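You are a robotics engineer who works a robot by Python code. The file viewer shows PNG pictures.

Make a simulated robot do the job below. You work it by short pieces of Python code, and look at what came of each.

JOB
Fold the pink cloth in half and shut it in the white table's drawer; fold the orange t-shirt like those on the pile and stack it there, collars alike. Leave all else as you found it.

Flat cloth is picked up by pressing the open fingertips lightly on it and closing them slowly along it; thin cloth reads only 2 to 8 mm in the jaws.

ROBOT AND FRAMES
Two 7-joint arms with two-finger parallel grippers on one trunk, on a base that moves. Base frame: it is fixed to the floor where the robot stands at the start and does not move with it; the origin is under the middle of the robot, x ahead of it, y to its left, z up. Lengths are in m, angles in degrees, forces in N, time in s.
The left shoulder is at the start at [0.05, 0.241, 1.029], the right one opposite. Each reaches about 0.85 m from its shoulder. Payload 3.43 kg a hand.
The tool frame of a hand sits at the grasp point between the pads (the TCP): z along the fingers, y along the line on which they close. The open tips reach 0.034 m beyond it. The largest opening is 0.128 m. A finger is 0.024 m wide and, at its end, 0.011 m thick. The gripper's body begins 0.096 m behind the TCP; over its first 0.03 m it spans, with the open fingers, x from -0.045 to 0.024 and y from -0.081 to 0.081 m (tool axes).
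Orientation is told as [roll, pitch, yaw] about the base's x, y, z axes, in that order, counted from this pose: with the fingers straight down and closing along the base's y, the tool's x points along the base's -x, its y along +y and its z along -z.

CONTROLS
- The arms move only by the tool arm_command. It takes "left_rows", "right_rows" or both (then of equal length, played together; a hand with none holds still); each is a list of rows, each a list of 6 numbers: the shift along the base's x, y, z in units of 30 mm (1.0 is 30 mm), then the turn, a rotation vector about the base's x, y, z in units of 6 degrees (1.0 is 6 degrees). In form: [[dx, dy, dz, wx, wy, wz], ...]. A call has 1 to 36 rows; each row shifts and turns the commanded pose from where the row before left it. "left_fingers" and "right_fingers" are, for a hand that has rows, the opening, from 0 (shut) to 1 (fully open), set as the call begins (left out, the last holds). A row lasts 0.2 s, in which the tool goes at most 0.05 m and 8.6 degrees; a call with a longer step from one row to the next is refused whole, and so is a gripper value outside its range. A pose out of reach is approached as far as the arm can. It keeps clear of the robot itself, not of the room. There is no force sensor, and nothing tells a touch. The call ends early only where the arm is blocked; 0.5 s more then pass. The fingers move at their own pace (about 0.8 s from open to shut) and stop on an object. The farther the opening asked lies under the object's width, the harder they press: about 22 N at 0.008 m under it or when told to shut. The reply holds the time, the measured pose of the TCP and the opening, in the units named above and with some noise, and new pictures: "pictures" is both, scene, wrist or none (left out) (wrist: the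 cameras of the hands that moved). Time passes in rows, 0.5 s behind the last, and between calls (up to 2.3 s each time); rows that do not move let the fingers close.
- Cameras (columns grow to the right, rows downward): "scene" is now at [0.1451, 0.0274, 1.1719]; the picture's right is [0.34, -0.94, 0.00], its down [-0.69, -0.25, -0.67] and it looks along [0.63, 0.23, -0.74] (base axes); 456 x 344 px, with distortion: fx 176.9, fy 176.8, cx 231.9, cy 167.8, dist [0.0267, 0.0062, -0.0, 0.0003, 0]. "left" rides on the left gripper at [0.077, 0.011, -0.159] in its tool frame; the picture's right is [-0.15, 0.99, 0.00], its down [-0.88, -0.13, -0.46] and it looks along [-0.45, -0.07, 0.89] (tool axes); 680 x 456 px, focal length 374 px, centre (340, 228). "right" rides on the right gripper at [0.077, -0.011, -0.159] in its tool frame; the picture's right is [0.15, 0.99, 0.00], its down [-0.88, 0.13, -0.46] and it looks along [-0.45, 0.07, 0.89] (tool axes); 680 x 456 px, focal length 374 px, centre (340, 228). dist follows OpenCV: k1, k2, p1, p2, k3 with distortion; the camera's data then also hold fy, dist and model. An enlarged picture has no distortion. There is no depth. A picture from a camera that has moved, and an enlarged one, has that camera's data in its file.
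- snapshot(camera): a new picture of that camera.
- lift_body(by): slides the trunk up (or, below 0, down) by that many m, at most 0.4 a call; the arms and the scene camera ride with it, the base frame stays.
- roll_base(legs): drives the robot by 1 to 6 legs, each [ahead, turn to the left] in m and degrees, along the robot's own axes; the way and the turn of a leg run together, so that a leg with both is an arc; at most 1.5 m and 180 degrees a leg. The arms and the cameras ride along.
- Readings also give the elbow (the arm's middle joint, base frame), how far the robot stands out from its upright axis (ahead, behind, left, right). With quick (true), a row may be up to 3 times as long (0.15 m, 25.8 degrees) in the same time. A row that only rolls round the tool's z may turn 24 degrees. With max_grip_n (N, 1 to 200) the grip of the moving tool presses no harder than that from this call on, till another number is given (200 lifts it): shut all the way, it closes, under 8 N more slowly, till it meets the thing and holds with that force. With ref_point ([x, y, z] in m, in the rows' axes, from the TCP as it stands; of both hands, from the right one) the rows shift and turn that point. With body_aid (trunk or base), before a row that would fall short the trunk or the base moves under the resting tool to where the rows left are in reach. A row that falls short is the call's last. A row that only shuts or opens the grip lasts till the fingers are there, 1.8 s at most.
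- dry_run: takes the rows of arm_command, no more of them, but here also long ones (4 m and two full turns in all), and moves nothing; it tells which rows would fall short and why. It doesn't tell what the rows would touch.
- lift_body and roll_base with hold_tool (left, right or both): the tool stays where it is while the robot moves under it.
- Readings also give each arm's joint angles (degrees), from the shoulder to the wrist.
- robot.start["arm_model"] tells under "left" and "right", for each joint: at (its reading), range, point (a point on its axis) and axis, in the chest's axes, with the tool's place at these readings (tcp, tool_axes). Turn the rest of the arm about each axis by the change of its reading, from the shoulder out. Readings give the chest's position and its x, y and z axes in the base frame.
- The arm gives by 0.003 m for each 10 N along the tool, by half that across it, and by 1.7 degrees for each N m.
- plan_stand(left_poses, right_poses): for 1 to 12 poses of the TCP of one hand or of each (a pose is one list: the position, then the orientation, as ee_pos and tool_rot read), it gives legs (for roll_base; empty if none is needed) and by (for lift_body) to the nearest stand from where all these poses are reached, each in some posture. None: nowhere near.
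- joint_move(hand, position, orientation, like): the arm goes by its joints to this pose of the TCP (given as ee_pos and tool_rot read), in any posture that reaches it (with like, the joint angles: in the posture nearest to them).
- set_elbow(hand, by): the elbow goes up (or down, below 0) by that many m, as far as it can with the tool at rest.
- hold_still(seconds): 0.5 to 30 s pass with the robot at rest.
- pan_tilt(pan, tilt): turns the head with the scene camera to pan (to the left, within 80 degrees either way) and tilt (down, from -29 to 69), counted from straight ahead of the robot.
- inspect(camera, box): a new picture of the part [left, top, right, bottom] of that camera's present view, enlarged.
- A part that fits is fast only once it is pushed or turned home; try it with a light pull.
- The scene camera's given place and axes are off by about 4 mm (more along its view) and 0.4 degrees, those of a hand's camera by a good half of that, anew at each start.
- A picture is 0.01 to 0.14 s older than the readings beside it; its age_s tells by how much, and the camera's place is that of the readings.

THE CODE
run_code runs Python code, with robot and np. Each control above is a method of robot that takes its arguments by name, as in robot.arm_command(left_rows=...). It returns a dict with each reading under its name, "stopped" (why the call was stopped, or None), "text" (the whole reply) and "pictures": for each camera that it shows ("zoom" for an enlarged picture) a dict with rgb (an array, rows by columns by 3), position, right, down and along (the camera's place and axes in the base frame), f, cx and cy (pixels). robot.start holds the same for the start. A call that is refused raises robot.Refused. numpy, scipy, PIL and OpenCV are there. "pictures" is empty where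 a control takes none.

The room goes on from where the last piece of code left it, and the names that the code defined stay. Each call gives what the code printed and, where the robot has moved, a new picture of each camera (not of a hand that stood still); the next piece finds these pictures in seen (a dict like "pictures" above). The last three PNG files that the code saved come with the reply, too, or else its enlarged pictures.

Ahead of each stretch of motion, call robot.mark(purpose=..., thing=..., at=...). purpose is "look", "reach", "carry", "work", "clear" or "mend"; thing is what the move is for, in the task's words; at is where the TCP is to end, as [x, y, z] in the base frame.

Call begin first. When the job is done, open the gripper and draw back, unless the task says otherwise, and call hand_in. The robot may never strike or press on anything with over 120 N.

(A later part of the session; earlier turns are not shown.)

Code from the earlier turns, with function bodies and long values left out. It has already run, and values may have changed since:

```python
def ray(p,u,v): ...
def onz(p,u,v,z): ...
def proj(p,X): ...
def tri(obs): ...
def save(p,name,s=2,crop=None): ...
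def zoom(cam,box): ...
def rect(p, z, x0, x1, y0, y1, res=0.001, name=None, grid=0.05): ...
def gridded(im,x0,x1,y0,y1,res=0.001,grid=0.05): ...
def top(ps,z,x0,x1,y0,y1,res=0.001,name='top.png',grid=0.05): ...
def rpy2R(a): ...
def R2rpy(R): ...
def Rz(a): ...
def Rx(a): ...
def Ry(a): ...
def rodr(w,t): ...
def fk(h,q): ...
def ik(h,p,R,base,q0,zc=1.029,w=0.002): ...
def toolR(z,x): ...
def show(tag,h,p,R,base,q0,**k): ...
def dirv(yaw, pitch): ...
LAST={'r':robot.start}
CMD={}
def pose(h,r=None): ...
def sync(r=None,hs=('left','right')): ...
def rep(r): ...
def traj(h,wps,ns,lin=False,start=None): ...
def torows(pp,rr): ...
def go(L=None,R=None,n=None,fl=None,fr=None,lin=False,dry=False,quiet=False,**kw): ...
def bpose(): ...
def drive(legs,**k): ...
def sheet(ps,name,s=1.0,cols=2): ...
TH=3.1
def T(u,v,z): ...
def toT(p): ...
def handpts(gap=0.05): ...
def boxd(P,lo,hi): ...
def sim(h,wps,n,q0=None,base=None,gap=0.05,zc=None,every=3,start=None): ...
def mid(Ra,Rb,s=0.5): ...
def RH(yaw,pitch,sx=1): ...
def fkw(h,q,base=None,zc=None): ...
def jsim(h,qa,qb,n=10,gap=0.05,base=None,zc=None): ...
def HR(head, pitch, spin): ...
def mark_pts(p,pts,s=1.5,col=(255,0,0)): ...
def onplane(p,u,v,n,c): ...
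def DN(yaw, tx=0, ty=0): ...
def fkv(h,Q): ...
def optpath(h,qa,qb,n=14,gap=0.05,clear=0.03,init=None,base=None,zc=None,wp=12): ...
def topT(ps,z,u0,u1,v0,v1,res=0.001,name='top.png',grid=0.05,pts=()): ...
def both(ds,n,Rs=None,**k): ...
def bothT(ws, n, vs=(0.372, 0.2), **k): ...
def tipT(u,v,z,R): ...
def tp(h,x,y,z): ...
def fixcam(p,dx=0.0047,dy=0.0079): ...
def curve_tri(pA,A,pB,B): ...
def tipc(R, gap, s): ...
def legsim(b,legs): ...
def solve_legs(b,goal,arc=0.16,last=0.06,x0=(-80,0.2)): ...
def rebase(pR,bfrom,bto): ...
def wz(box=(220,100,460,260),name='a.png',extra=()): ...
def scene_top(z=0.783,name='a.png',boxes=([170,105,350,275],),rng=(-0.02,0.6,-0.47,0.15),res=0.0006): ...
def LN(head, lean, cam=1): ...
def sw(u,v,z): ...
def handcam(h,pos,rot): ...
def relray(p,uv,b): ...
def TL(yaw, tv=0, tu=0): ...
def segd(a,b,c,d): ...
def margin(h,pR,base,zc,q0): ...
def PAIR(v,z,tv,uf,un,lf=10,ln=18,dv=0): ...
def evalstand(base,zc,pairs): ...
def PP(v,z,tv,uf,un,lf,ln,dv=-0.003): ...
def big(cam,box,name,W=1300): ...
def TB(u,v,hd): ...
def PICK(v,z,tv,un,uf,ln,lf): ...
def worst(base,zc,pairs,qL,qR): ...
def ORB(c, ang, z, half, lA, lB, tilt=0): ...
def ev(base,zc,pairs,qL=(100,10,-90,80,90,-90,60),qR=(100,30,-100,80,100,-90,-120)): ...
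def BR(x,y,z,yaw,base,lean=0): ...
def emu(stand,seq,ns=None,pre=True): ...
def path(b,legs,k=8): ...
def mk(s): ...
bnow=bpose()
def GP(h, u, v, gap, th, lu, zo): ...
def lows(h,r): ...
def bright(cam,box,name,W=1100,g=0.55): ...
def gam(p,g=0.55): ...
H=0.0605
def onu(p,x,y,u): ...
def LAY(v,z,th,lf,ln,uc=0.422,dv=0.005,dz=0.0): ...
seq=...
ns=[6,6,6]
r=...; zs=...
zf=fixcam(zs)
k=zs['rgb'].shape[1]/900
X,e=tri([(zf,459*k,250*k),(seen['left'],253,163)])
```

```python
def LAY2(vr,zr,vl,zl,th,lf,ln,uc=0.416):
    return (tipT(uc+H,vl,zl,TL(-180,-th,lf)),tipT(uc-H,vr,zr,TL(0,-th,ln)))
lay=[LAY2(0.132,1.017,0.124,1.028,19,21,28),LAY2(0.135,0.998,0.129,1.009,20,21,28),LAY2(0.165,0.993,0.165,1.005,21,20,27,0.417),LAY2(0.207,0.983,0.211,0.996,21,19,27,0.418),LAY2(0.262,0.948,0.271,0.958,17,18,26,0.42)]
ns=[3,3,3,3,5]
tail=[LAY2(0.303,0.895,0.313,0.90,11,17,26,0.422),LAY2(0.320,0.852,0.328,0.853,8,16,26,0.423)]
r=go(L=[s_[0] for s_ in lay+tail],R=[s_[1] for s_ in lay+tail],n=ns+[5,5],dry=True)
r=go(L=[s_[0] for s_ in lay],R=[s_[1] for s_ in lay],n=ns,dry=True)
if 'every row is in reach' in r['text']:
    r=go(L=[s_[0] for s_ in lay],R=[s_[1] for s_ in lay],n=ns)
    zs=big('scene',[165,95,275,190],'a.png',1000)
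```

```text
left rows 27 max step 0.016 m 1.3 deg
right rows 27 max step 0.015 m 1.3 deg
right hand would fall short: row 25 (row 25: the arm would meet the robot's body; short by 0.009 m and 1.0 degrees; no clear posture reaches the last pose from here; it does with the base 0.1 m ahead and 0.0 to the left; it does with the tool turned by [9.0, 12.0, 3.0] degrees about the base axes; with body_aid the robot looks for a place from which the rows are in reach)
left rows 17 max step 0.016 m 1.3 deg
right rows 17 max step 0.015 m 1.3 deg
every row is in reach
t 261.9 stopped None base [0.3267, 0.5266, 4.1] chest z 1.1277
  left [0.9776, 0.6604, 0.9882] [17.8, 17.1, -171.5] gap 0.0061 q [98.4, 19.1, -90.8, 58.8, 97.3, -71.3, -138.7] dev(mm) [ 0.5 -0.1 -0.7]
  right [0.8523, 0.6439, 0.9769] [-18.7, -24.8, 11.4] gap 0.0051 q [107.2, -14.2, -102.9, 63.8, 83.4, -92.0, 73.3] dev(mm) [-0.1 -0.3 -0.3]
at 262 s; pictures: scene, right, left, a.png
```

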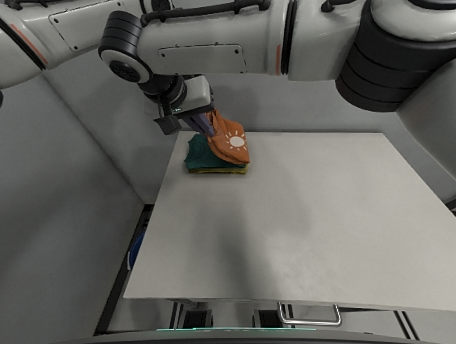

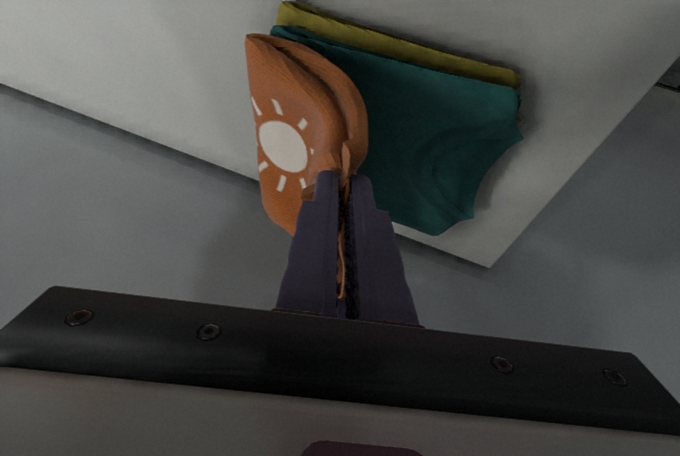

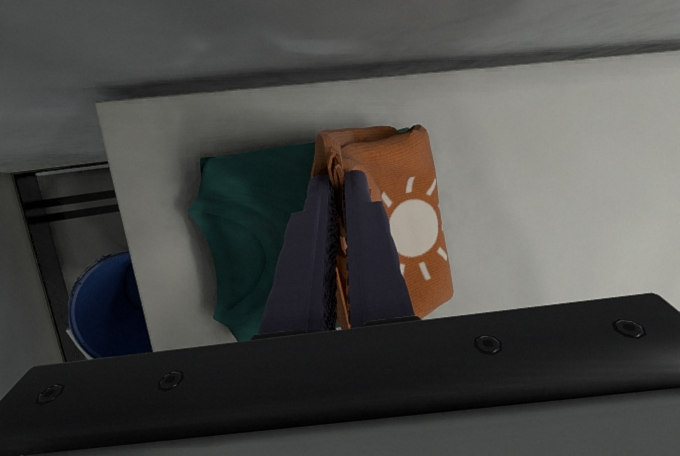

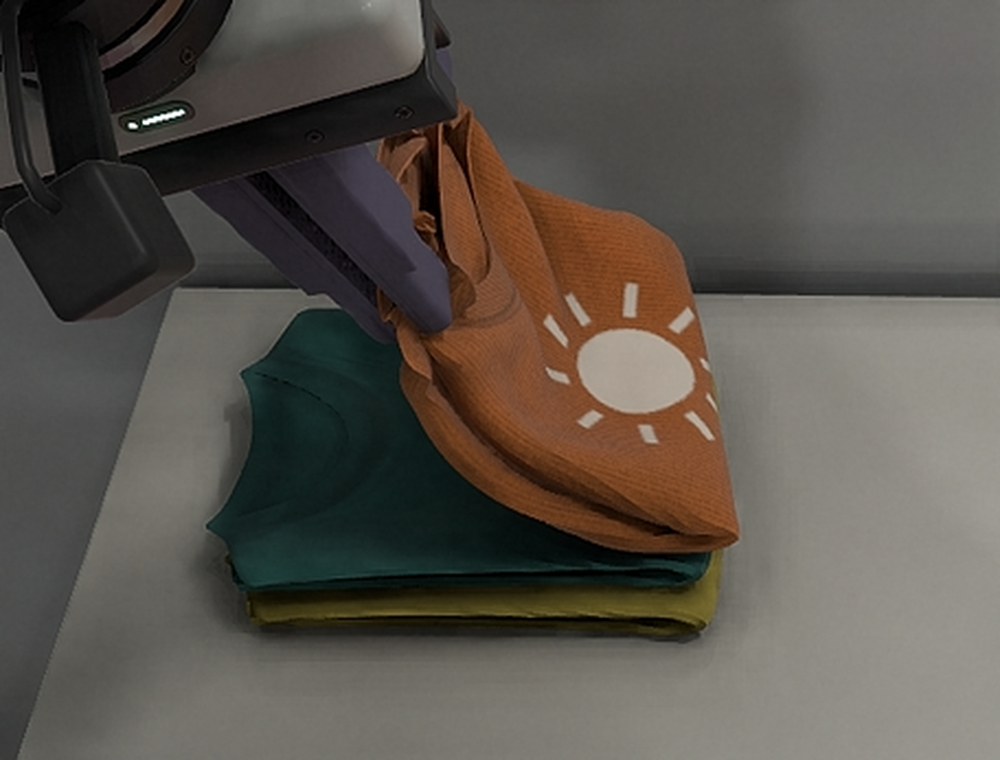

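```python
zf=fixcam(zs); k=zs['rgb'].shape[1]/1000
X,e=tri([(zf,738*k,540*k),(seen['right'],247,36),(seen['left'],452,297)]); print('near fold corner',toT(X).round(3),e)
X,e=tri([(zf,672*k,243*k),(seen['left'],426,129)]); print('far fold corner',toT(X).round(3),e)
X,e=tri([(zf,636*k,370*k),(seen['left'],414,227),(seen['right'],284,146)]); print('sun',toT(X).round(3),e)
X,e=tri([(zf,206*k,527*k),(seen['left'],213,317),(seen['right'],523,137)]); print('green near collar tip',toT(X).round(3),e)
X,e=tri([(zf,241*k,372*k),(seen['left'],189,211),(seen['right'],472,217)]); print('green far collar tip',toT(X).round(3),e)
topT(seen['left'],0.835,0.29,0.56,0.10,0.42,0.0004,'a.png',grid=0.02)
for th in (5,2):
    tail=[LAY2(0.300,0.895,0.310,0.90,th+4,17,27,0.422),LAY2(0.318,0.852,0.326,0.853,th,16,27,0.423)]
    r=go(L=[s_[0] for s_ in tail],R=[s_[1] for s_ in tail],n=[5,5],dry=True)
```

```text
near fold corner [0.354 0.142 0.835] [0.0011, 0.0016, 0.001]
far fold corner [0.516 0.167 0.862] [0.0015, 0.0015]
sun [0.434 0.184 0.854] [0.0012, 0.0014, 0.0014]
green near collar tip [0.377 0.369 0.81 ] [0.0021, 0.0002, 0.0021]
green far collar tip [0.476 0.371 0.812] [0.0027, 0.0003, 0.0026]
left rows 10 max step 0.015 m 1.6 deg
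right rows 10 max step 0.014 m 1.6 deg
every row is in reach
left rows 10 max step 0.015 m 2.2 deg
right rows 10 max step 0.014 m 2.2 deg
every row is in reach
at 262 s; pictures: scene, a.png
```

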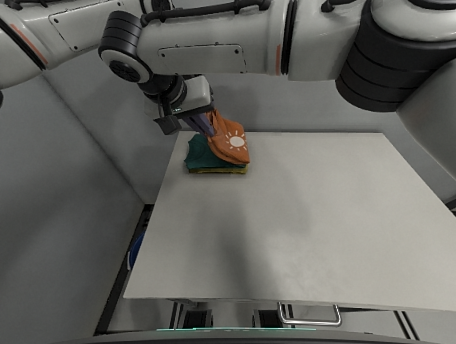

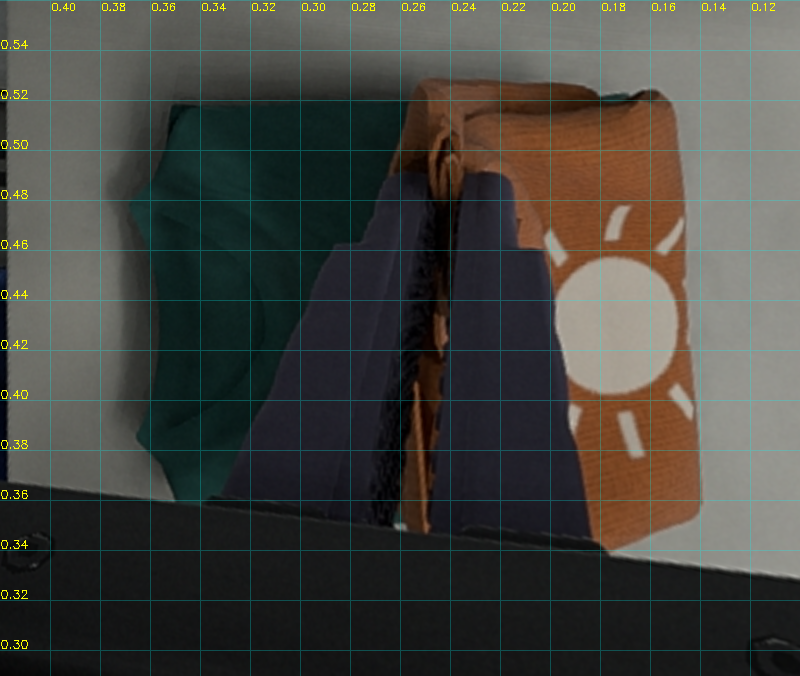

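```python
ok=False
for th,ln in ((5,27),(3,27),(1,27),(-1,27)):
    tail=[LAY2(0.302,0.897,0.312,0.902,th+4,17,ln,0.424),LAY2(0.323,0.853,0.331,0.855,th,16,ln,0.427)]
    r=go(L=[s_[0] for s_ in tail],R=[s_[1] for s_ in tail],n=[5,5],dry=True)
    if 'every row is in reach' in r['text']: ok=True; break
print(th,ln,ok)
if ok:
    r=go(L=[s_[0] for s_ in tail],R=[s_[1] for s_ in tail],n=[5,5])
    zs=big('scene',[165,105,275,190],'a.png',1100); zl=big('left',[170,90,540,330],'b.png',1000); zr=big('right',[130,0,500,300],'c.png',900)
```

```text
left rows 10 max step 0.015 m 1.6 deg
right rows 10 max step 0.014 m 1.6 deg
every row is in reach
5 27 True
t 264.6 stopped None base [0.3267, 0.5266, 4.1] chest z 1.1289
  left [0.9817, 0.714, 0.8876] [5.2, 16.2, -175.3] gap 0.0062 q [92.0, 18.0, -97.9, 55.5, 89.8, -69.1, -142.0] dev(mm) [-0.7 -0.2  0. ]
  right [0.8557, 0.6992, 0.8827] [-5.6, -26.8, 5.7] gap 0.0051 q [95.2, -17.2, -105.3, 59.9, 75.0, -77.7, 81.1] dev(mm) [-0.2  0.1 -0.5]
at 265 s; pictures: scene, right, left, a.png, b.png, c.png
```

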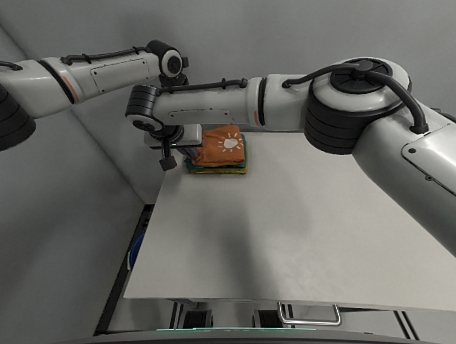

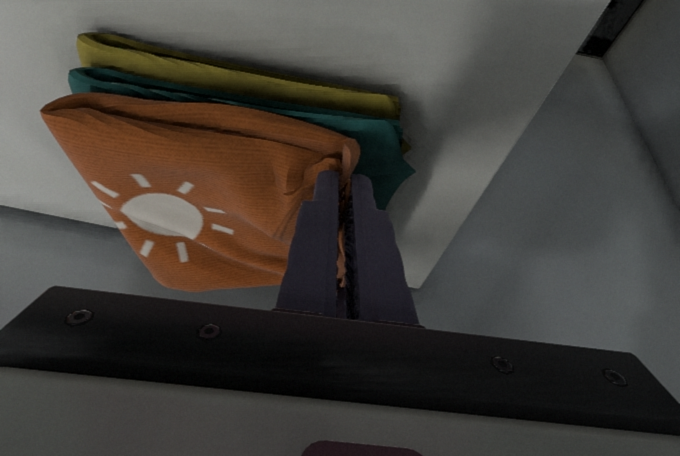

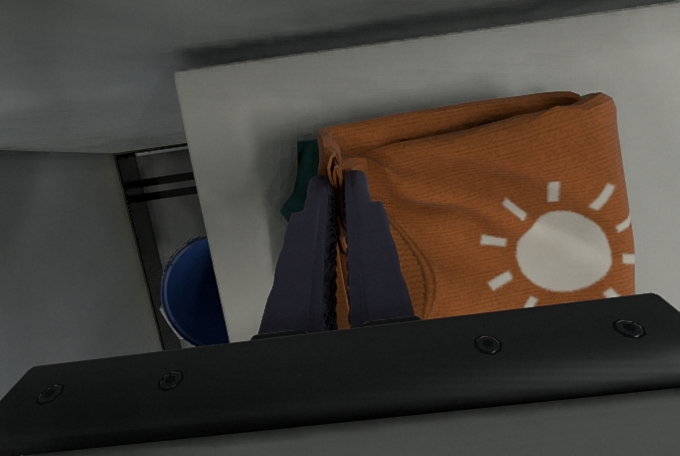

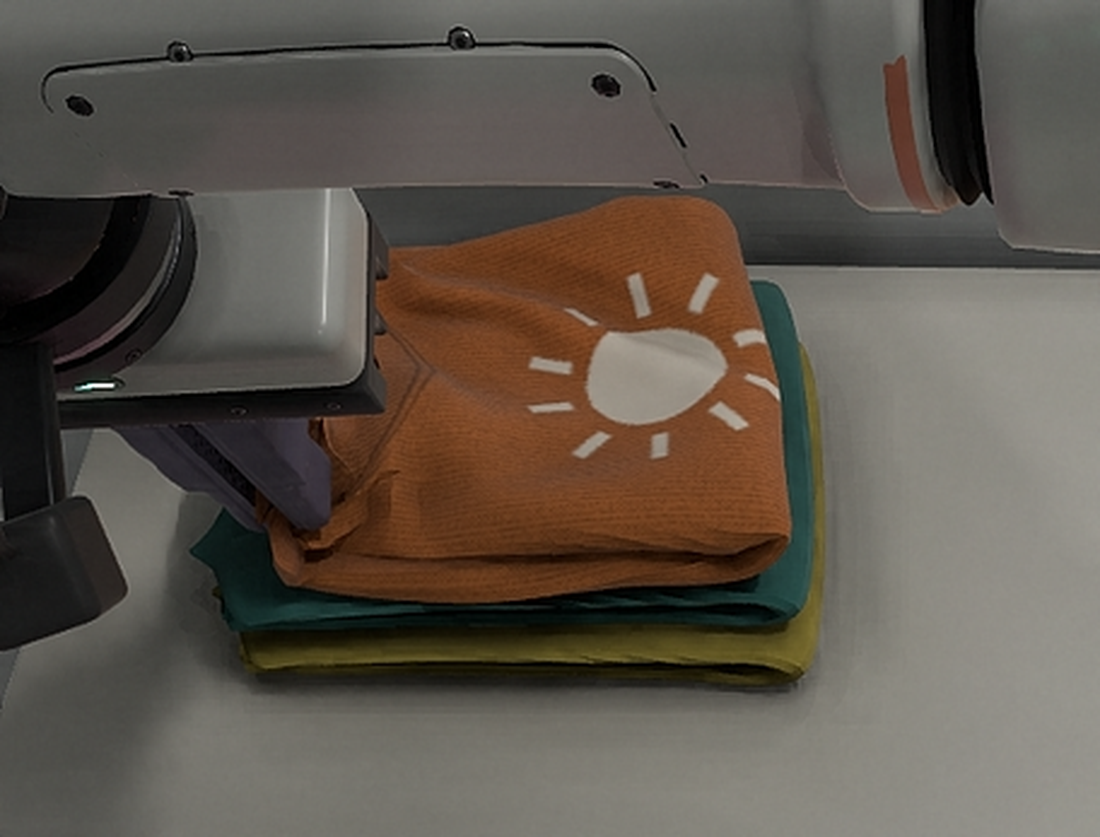

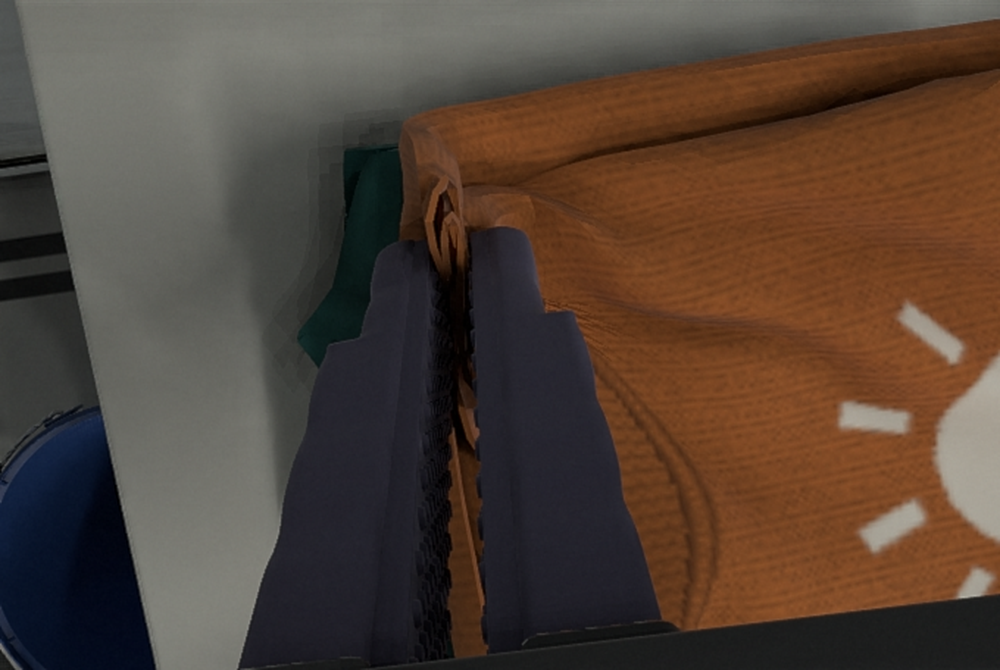

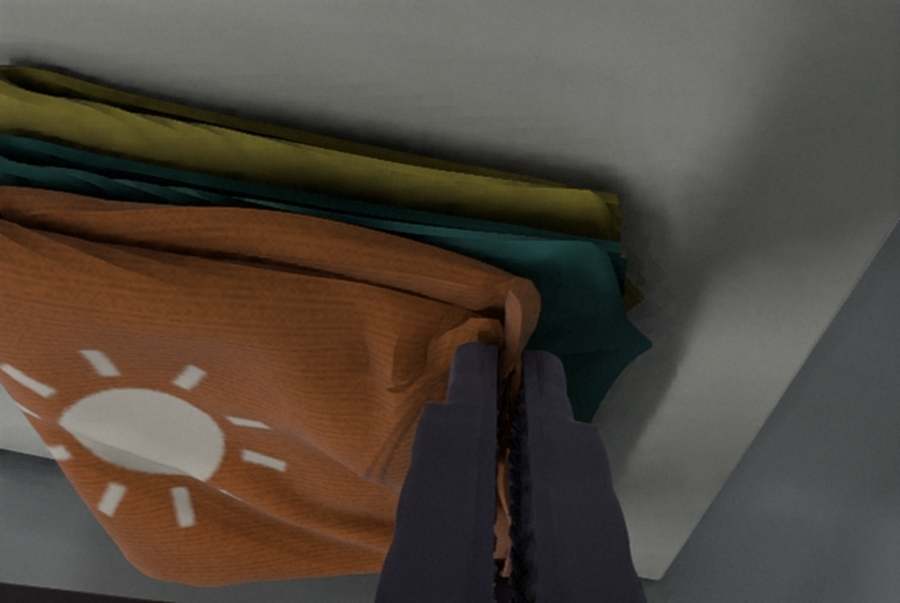

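```python
zf=fixcam(zs); k=zs['rgb'].shape[1]/1100
X,e=tri([(zf,787*k,540*k),(seen['right'],41,110)]); print('near fold corner',toT(X).round(3),e)
X,e=tri([(zf,715*k,203*k),(seen['left'],608,98),(seen['right'],163,286)]); print('far fold corner',toT(X).round(3),e)
X,e=tri([(zf,655*k,375*k),(seen['left'],564,250),(seen['right'],162,213)]); print('sun',toT(X).round(3),e)
X,e=tri([(zf,191*k,550*k),(seen['right'],416,171)]); print('green near collar tip',toT(X).round(3),e)
X,e=tri([(zf,432*k,375*k),(seen['left'],436,286)]); print('front neck',toT(X).round(3),e)
topT(seen['left'],0.845,0.29,0.56,0.10,0.42,0.0004,'a.png',grid=0.02); topT(zf,0.845,0.29,0.56,0.10,0.42,0.0004,'b.png',grid=0.02)
_=bright('scene',[182,140,215,170],'c.png',900,0.6)
```

```text
near fold corner [0.353 0.161 0.849] [0.0007, 0.0007]
far fold corner [0.518 0.187 0.862] [0.002, 0.0021, 0.0029]
sun [0.433 0.204 0.848] [0.0027, 0.0029, 0.0018]
green near collar tip [0.365 0.365 0.824] [0.0003, 0.0003]
front neck [0.425 0.284 0.854] [0.0016, 0.0016]
at 265 s; pictures: a.png, b.png, c.png
```

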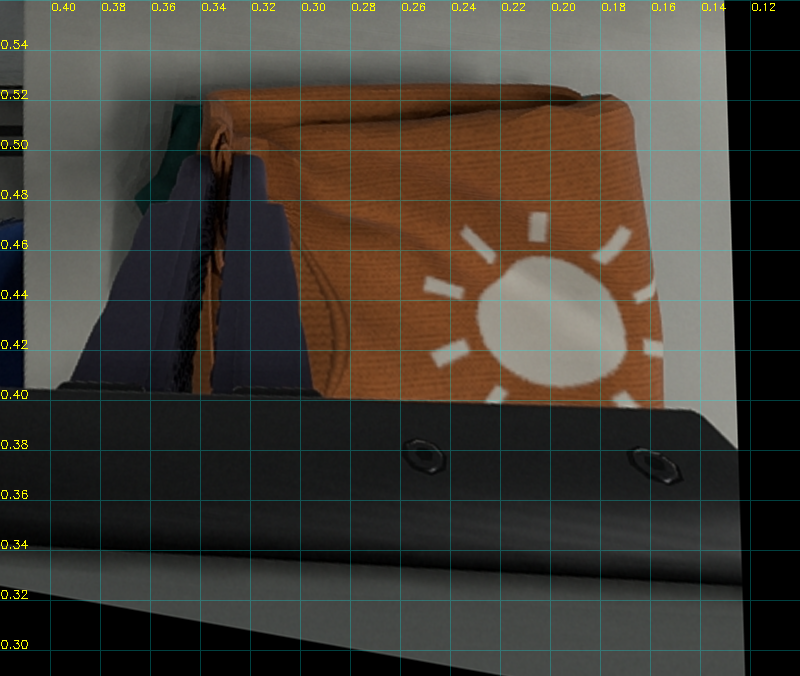

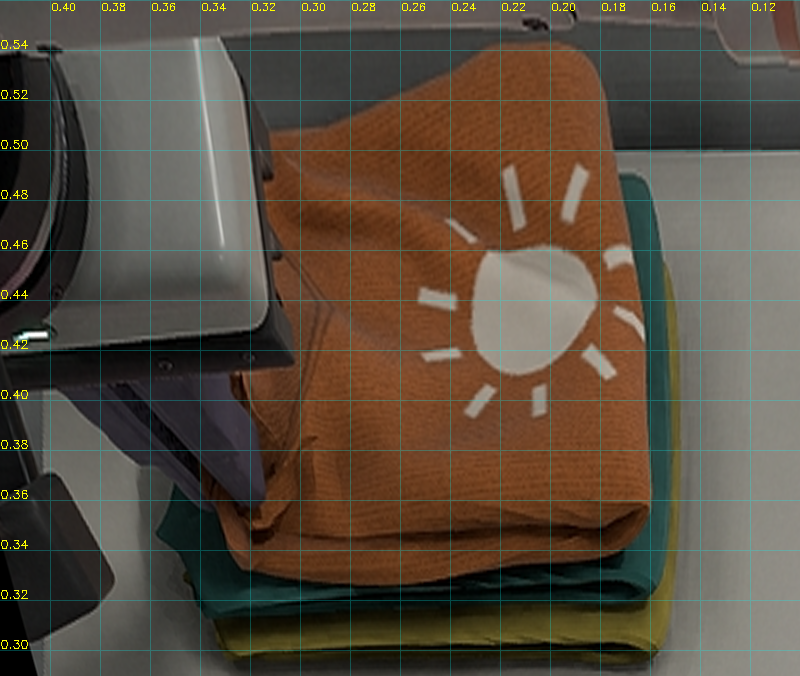

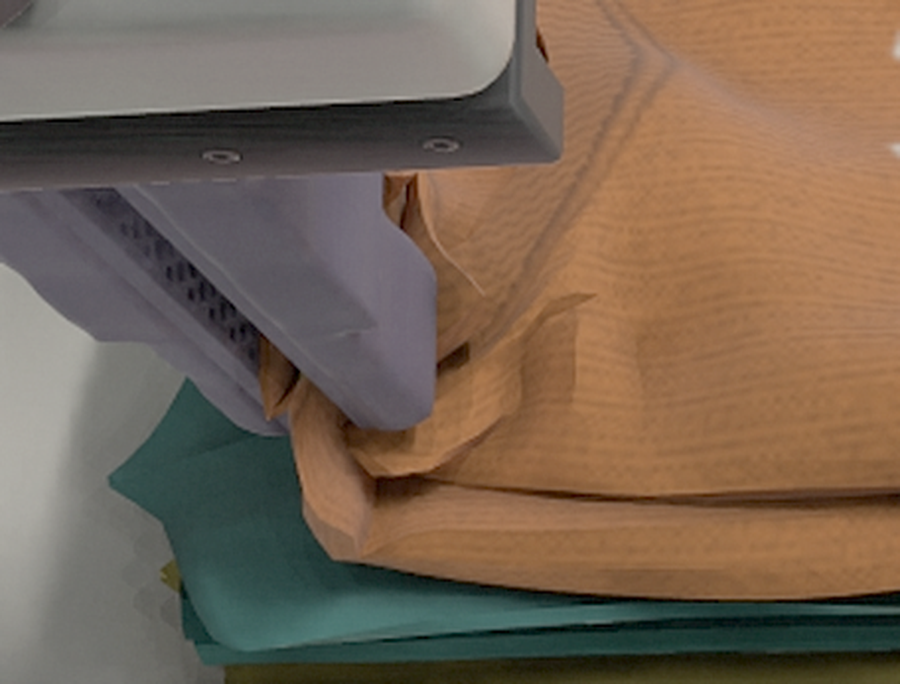

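```python
e0=LAY2(0.319,0.863,0.319,0.864,6,16,27,0.427)
rel=[LAY2(0.320,0.864,0.320,0.865,6,16,27,0.427),LAY2(0.347,0.866,0.347,0.867,0,16,27,0.427),LAY2(0.372,0.878,0.373,0.879,-6,16,27,0.426),LAY2(0.375,0.93,0.378,0.935,-8,16,27,0.42)]
r=go(L=[e0[0]]+[s_[0] for s_ in rel],R=[e0[1]]+[s_[1] for s_ in rel],n=[2,1,4,3,3],dry=True)
if 'every row is in reach' in r['text']:
    r=go(L=[e0[0]],R=[e0[1]],n=2,quiet=True)
    robot.mark(purpose='clear',thing='orange t-shirt',at=[float(x) for x in rel[-1][0][0]])
    r=go(L=[s_[0] for s_ in rel],R=[s_[1] for s_ in rel],n=[1,4,3,3],fl=0.055,fr=0.055,max_grip_n=200)
    zs=big('scene',[170,112,260,182],'a.png',1100)
```

```text
left rows 13 max step 0.025 m 2.0 deg
right rows 13 max step 0.023 m 2.0 deg
every row is in reach
t 268.2 stopped None base [0.3266, 0.5266, 4.1] chest z 1.1275
  left [0.9729, 0.7527, 0.9678] [-8.5, 15.7, -179.1] gap 0.0554 q [102.4, 16.3, -102.1, 55.3, 88.6, -81.9, -143.5] dev(mm) [-0.3 -0.7  0.4]
  right [0.8461, 0.7439, 0.9602] [8.9, -26.9, -1.0] gap 0.0551 q [101.4, -15.2, -97.1, 62.9, 78.4, -74.3, 84.7] dev(mm) [-0.4  0.1  0.2]
at 268 s; pictures: scene, right, left, a.png
```

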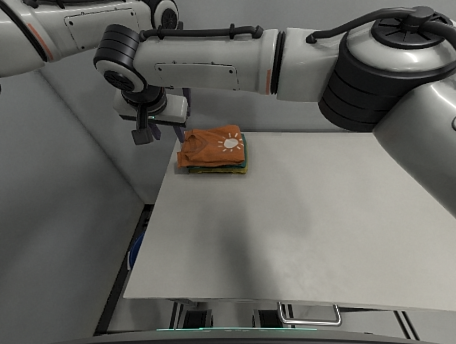

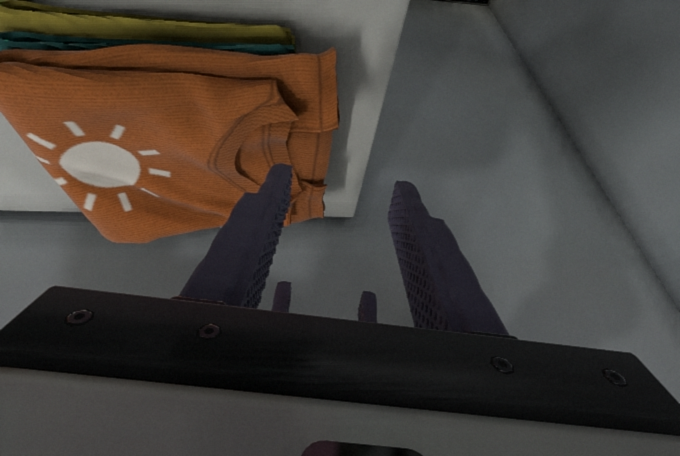

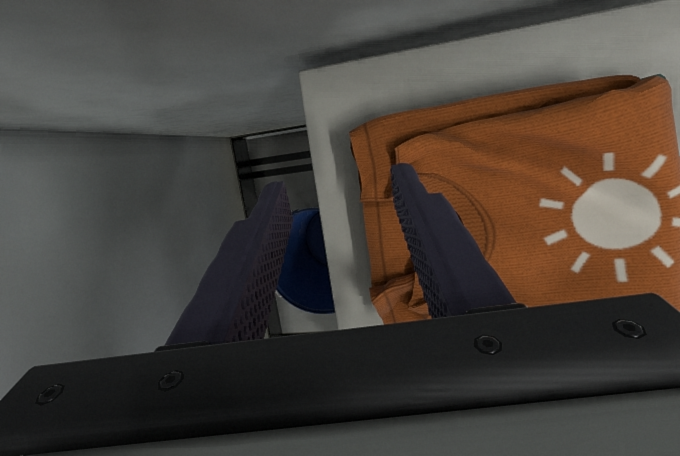

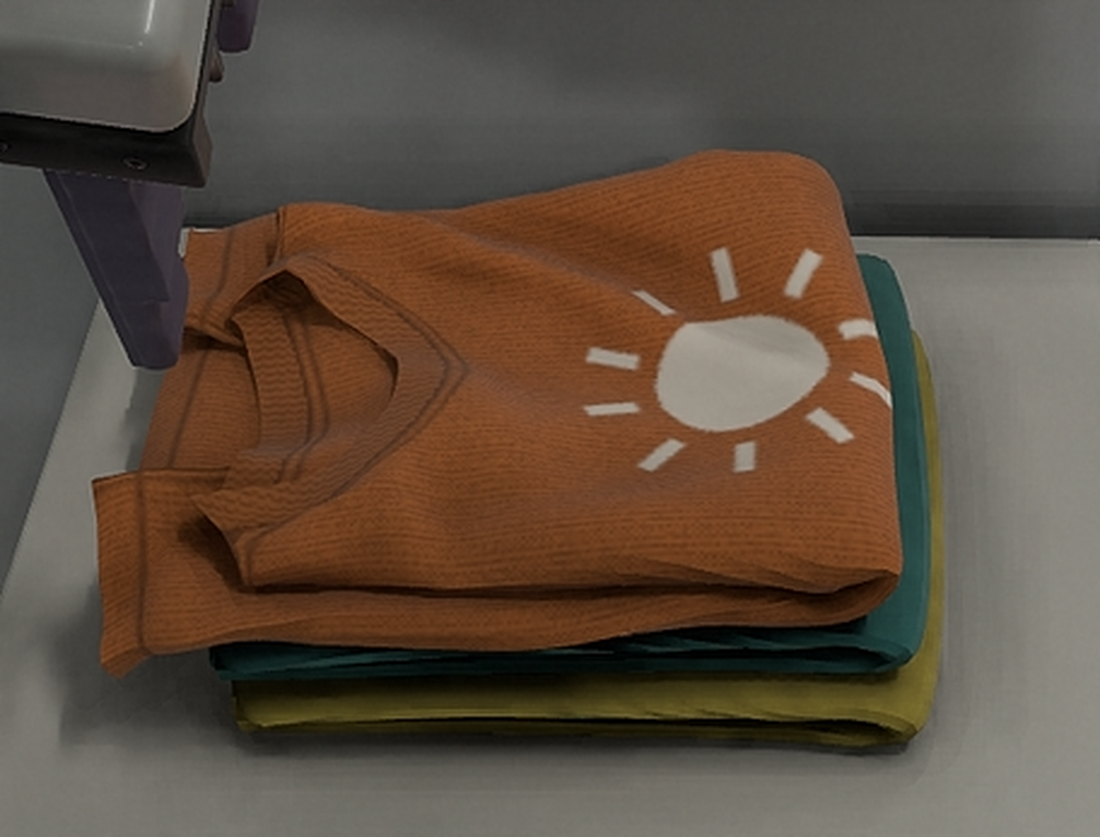

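```python
zf=fixcam(zs); k=zs['rgb'].shape[1]/1100
zr=big('right',[190,20,360,240],'b.png',850); zl=big('left',[330,100,520,340],'c.png',800)
topT(seen['left'],0.84,0.29,0.56,0.10,0.42,0.0004,'a.png',grid=0.02)
print(zr['rgb'].shape,zl['rgb'].shape)
for nm,obs in dict(hemNearCorner=[(zf,105*k,672*k),(seen['right'],335,49)],flapNearInner=[(zf,93*k,481*k),(seen['right'],339,126),(seen['left'],370,290)],hemFar=[(zf,187*k,232*k),(seen['left'],351,131),(seen['right'],324,216)],shNear=[(zf,246*k,585*k),(seen['right'],276,80)],tipNear=[(zf,194*k,497*k),(seen['right'],299,119),(seen['left'],408,305)],shFar=[(zf,283*k,207*k),(seen['left'],395,148)],neckFront=[(zf,467*k,368*k),(seen['left'],495,235),(seen['right'],208,165)],foldNear=[(zf,897*k,575*k),(seen['right'],-8,62)],foldFar=[(zf,812*k,160*k),(seen['left'],665,80),(seen['right'],112,240)]).items():
    X,e=tri(obs); print(nm,toT(X).round(3),e)
```

```text
(456, 680, 3) (456, 680, 3)
hemNearCorner [0.337 0.378 0.819] [0.0016, 0.0016]
flapNearInner [0.385 0.385 0.843] [0.0033, 0.0009, 0.0029]
hemFar [0.517 0.386 0.828] [0.0038, 0.0038, 0.0007]
shNear [0.351 0.338 0.84 ] [0.0007, 0.0007]
tipNear [0.374 0.354 0.85 ] [0.0018, 0.0005, 0.0022]
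shFar [0.499 0.35  0.853] [0.0016, 0.0016]
neckFront [0.426 0.284 0.85 ] [0.0019, 0.0022, 0.0021]
foldNear [0.363 0.161 0.831] [0.0027, 0.0027]
foldFar [0.517 0.185 0.861] [0.0012, 0.0038, 0.0027]
at 268 s; pictures: b.png, c.png, a.png
```

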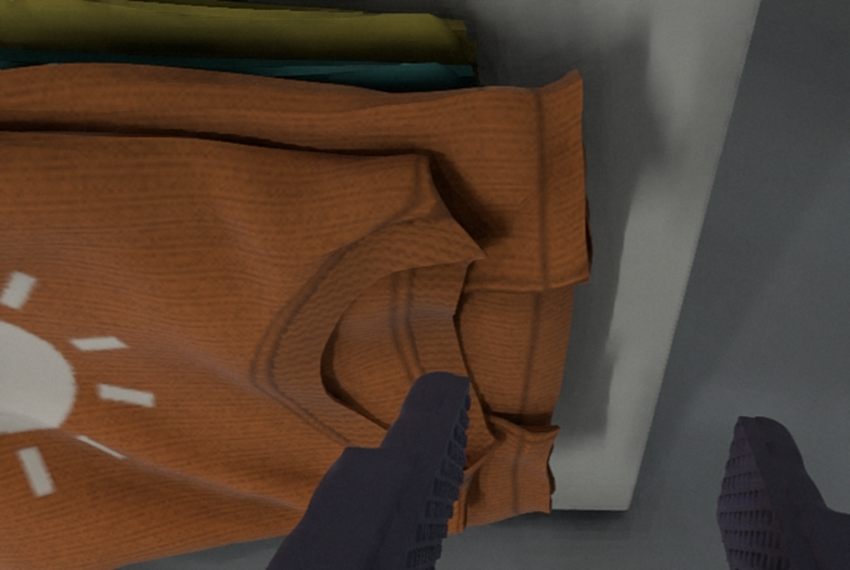

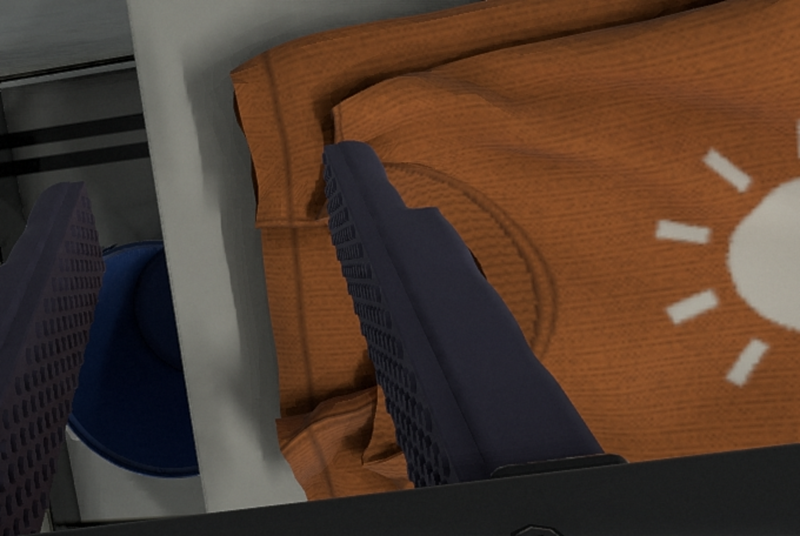

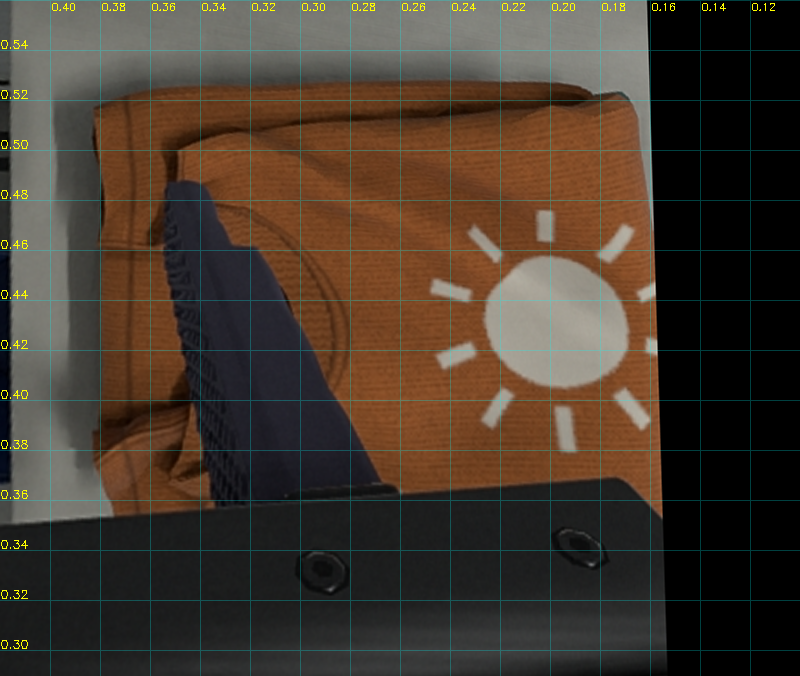

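```python
def SC(u,v,z,th,psi,gap):
    # left hand, fingers pointing toward -v (th from vertical), turned psi toward +u; (u,v,z) = inner tip edge of the lower finger
    R=Rz(psi)@TL(-180,-th,0); low=-R[:,1]
    return (T(u,v,z)-low*gap/2-0.034*R[:,2],R)
G1=0.032
for th,psi in ((50,10),(55,15),(60,20),(55,25)):
    q=LAST['r']['left_joint angles']
    for v_,z_ in ((0.37,0.865),(0.315,0.836),(0.35,0.86)):
        p,R=SC(0.425,v_,z_,th,psi,G1); q,e,a_,pts=ik('left',p,R,bnow,q,zc=1.128)
        print(th,psi,np.round(q),'%.3f'%e,'elbow',toT(pts[3]).round(2),'wrist',toT(pts[5]).round(2),'lowest',toT(p+handpts(G1)@R.T)[:,2].min().round(3))
pre=SC(0.413,0.372,0.868,55,15,G1)
Lw=[tipT(0.465,0.385,0.935,mid(CMD['left'][1],pre[1],0.35)),pre]
Rw=[tipT(0.35,0.27,0.965,TL(0,5,22)),tipT(0.35,0.06,0.95,TL(0,5,16))]
r=go(L=Lw,R=Rw,n=[6,9],dry=True)
print(toT(LAST['r']['left_elbow']).round(3))
```

```text
50 10 [  75.   41.  -75.   57.  126.  -70. -166.] 0.000 elbow [0.1  0.62 1.07] wrist [0.39 0.56 1.05] lowest 0.857
50 10 [  72.   37.  -77.   60.  124.  -63. -163.] 0.000 elbow [0.11 0.6  1.05] wrist [0.39 0.51 1.02] lowest 0.828
50 10 [  74.   40.  -76.   59.  125.  -68. -164.] 0.000 elbow [0.1  0.61 1.06] wrist [0.39 0.54 1.05] lowest 0.852
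55 15 [  71.   45.  -73.   63.  129.  -63. -165.] 0.000 elbow [0.08 0.63 1.06] wrist [0.37 0.57 1.03] lowest 0.856
55 15 [  69.   41.  -75.   66.  127.  -56. -162.] 0.000 elbow [0.09 0.62 1.04] wrist [0.37 0.52 1.  ] lowest 0.827
55 15 [  70.   44.  -74.   65.  128.  -61. -163.] 0.000 elbow [0.08 0.63 1.05] wrist [0.37 0.55 1.03] lowest 0.851
60 20 [  66.   49.  -71.   69.  132.  -56. -165.] 0.000 elbow [0.06 0.65 1.05] wrist [0.35 0.58 1.01] lowest 0.855
60 20 [  64.   44.  -73.   71.  130.  -48. -162.] 0.000 elbow [0.07 0.63 1.03] wrist [0.35 0.53 0.98] lowest 0.826
60 20 [  66.   48.  -72.   70.  131.  -53. -163.] 0.000 elbow [0.06 0.64 1.04] wrist [0.35 0.56 1.01] lowest 0.85
55 25 [  71.   52.  -78.   76.  126.  -49. -153.] 0.000 elbow [0.05 0.66 1.06] wrist [0.34 0.56 1.03] lowest 0.856
55 25 [  70.   47.  -81.   78.  123.  -41. -149.] 0.000 elbow [0.07 0.64 1.05] wrist [0.34 0.51 1.  ] lowest 0.827
55 25 [  71.   50.  -79.   77.  125.  -46. -151.] 0.000 elbow [0.06 0.65 1.06] wrist [0.34 0.54 1.03] lowest 0.851
left rows 15 max step 0.014 m 4.7 deg
right rows 15 max step 0.027 m 1.0 deg
every row is in reach
[0.153 0.502 1.188]
at 268 s; pictures: scene
```

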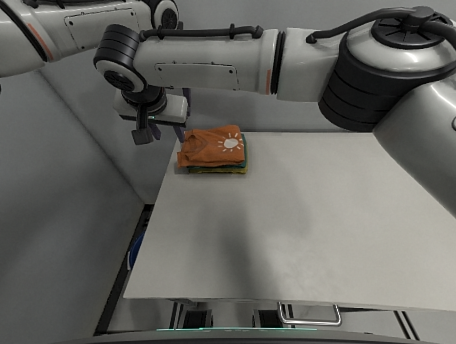

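```python
PS=20
pre=SC(0.412,0.372,0.866,55,PS,G1)
Lw=[tipT(0.465,0.385,0.935,mid(CMD['left'][1],pre[1],0.35)),pre]
more=[SC(0.42,0.35,0.838,55,PS,G1),SC(0.43,0.315,0.836,55,PS,G1),SC(0.43,0.35,0.86,55,PS,G1),SC(0.42,0.41,0.88,55,PS,G1)]
r=go(L=Lw+more,R=Rw+[(None,None)]*4,n=[6,9,3,3,3,3],dry=True)
if 'every row is in reach' in r['text']:
    robot.mark(purpose='mend',thing='orange t-shirt (even up collar and hem)',at=[float(x) for x in more[1][0]])
    r=go(L=Lw,R=Rw,n=[6,9],fl=G1,fr=0.06)
    print(toT(r['left_elbow']).round(3))
    zs=big('scene',[165,112,260,182],'a.png',1200); zl=big('left',[200,40,520,300],'b.png',1100)
```

```text
left rows 27 max step 0.024 m 4.7 deg
right rows 27 max step 0.031 m 1.0 deg
every row is in reach
t 271.6 stopped None base [0.3266, 0.5266, 4.1] chest z 1.1279
  left [0.9065, 0.766, 0.899] [55.0, 0.2, -156.8] gap 0.0324 q [71.2, 51.1, -77.2, 74.5, 128.7, -53.7, -157.8] dev(mm) [-0.5  0.1  0.4]
  right [0.8603, 0.43, 0.9826] [5.5, -15.9, 1.5] gap 0.0601 q [104.0, 37.7, -93.7, 99.6, 89.6, -81.2, 64.6] dev(mm) [ 0.3 -0.5  0. ]
[0.053 0.661 1.064]
at 272 s; pictures: scene, right, left, a.png, b.png
```

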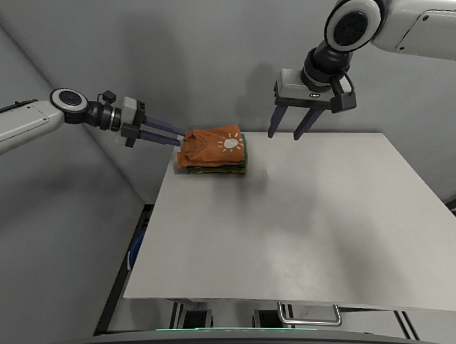

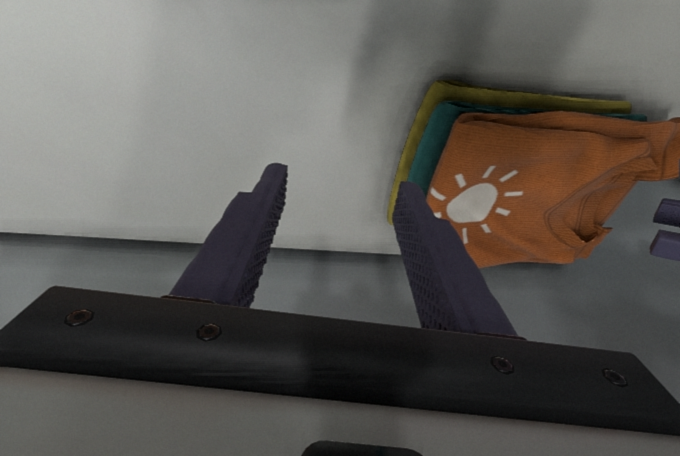

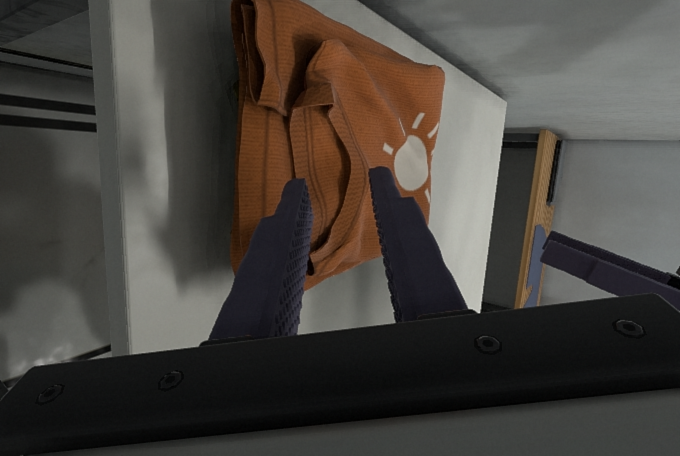

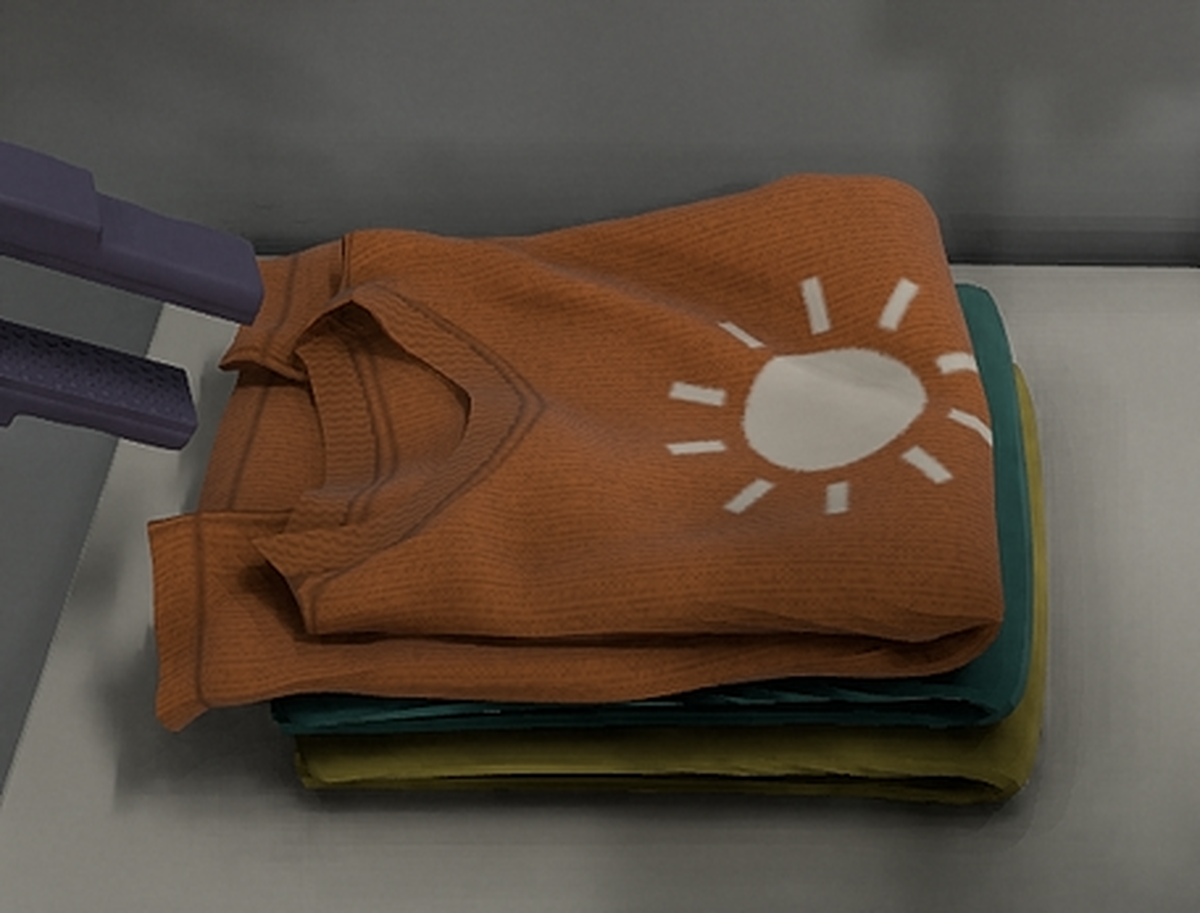

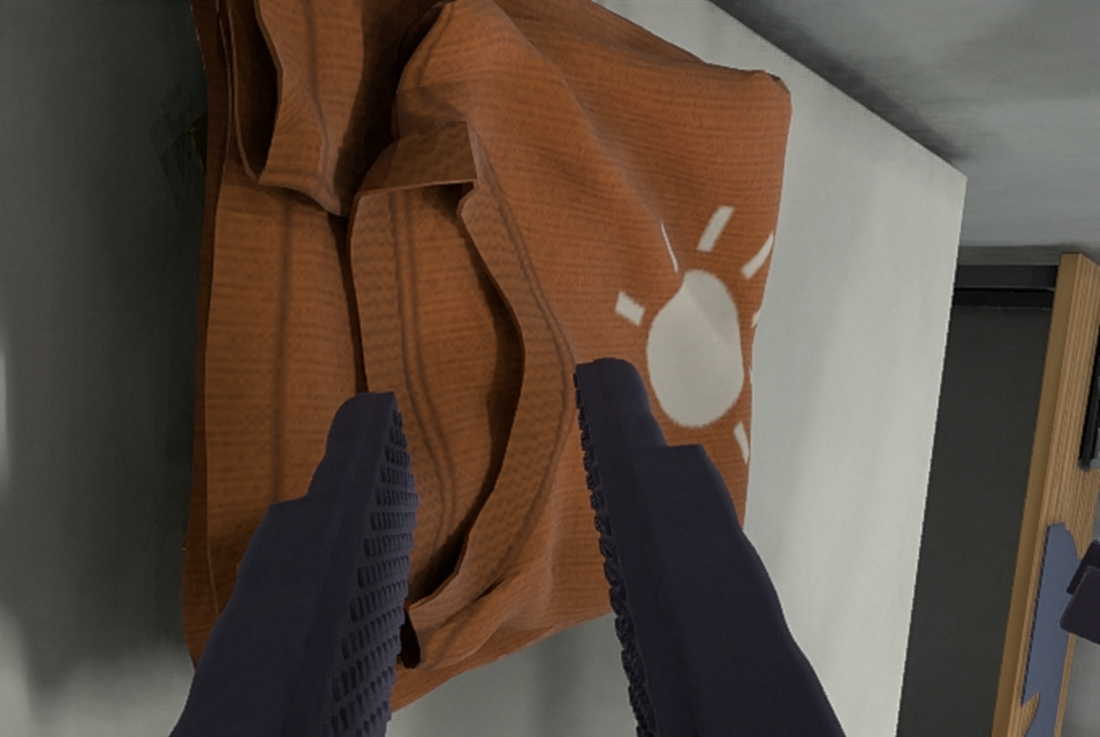

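```python
zf=fixcam(zs); ks=zs['rgb'].shape[1]/1200; kl=zl['rgb'].shape[1]/1100
def ctri(pa,A,pb,B,n=60):
    A=np.array(A,float);B=np.array(B,float); t=np.linspace(0,len(B)-1,400); Bd=np.stack([np.interp(t,np.arange(len(B)),B[:,i]) for i in (0,1)],1)
    for a_ in A:
        best=min(((tri([(pa,*a_),(pb,*b_)]),b_) for b_ in Bd[::3]),key=lambda x:x[0][1][0])
        print('  ',toT(best[0][0]).round(3),best[0][1])
print('rim'); ctri(zl,np.array([(352,225),(354,280),(361,340),(368,390)])*kl,zf,np.array([(297,355),(310,385),(321,420),(325,455),(323,485),(303,497),(285,533)])*ks)
print('band seam'); ctri(zl,np.array([(288,220),(285,300),(281,380),(277,460)])*kl,zf,np.array([(272,375),(262,410),(247,455),(232,505)])*ks)
print('band edge'); ctri(zl,np.array([(213,230),(208,320),(206,400),(208,500)])*kl,zf,np.array([(240,375),(222,420),(207,470),(197,510)])*ks)
print('front rim'); ctri(zl,np.array([(480,250),(520,330),(515,400),(490,480)])*kl,zf,np.array([(352,302),(400,345),(450,380),(470,400),(465,435),(430,455),(380,480),(340,510)])*ks)
print(toT(zl['position']).round(3))
```

```text
rim
   [0.455 0.36  0.836] [0.0001, 0.0001]
   [0.444 0.355 0.833] [0.0, 0.0]
   [0.431 0.351 0.832] [0.0, 0.0]
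   [0.42  0.349 0.832] [0.0, 0.0]
band seam
   [0.455 0.372 0.83 ] [0.0, 0.0]
   [0.439 0.372 0.83 ] [0.0, 0.0]
   [0.422 0.373 0.829] [0.0, 0.0]
   [0.406 0.373 0.83 ] [0.0012, 0.0012]
band edge
   [0.452 0.386 0.823] [0.0, 0.0]
   [0.434 0.386 0.822] [0.0001, 0.0001]
   [0.417 0.386 0.821] [0.0, 0.0]
   [0.401 0.385 0.828] [0.0058, 0.0058]
front rim
   [0.453 0.326 0.845] [0.0, 0.0]
   [0.436 0.309 0.847] [0.0, 0.0]
   [0.418 0.309 0.846] [0.0, 0.0]
   [0.399 0.324 0.85 ] [0.0001, 0.0001]
[0.434 0.532 0.999]
at 272 s; pictures: none, as the robot has not moved
```

```python
TH_=64
s1=[SC(0.423,0.362,0.845,61,PS,G1),SC(0.426,0.359,0.823,TH_,PS,G1)]
more=[SC(0.435,0.333,0.821,TH_,PS,G1),SC(0.43,0.37,0.85,TH_,PS,G1)]
for w in s1+more: print(toT(w[0]+handpts(G1)@w[1].T)[:,2].min().round(3),end=' ')
r=go(L=s1+more,n=[3,3,3,3],dry=True)
if 'every row is in reach' in r['text']:
    r=go(L=s1,n=[3,3]); print(toT(r['left_elbow']).round(3))
    zs=bright('scene',[168,125,215,172],'a.png',900,0.7); zl=bright('left',[230,90,430,260],'b.png',1000,0.7)
```

```text
0.835 0.813 0.811 0.84 left rows 12 max step 0.024 m 2.0 deg
every row is in reach
t 273.4 stopped None base [0.3266, 0.5266, 4.1] chest z 1.1272
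  left [0.9196, 0.7592, 0.8623] [64.4, 0.3, -157.1] gap 0.0299 q [56.6, 44.4, -61.7, 64.3, 131.3, -56.5, -171.0] dev(mm) [-0.1  1.  10. ]
  right [0.8594, 0.4303, 0.9833] [5.4, -16.0, 1.5] gap 0.0601 q [104.0, 37.5, -93.7, 99.4, 89.7, -81.4, 64.6] dev(mm) [-0.6 -0.2  0.7]
[0.054 0.637 1.007]
at 274 s; pictures: scene, left, a.png, b.png
```

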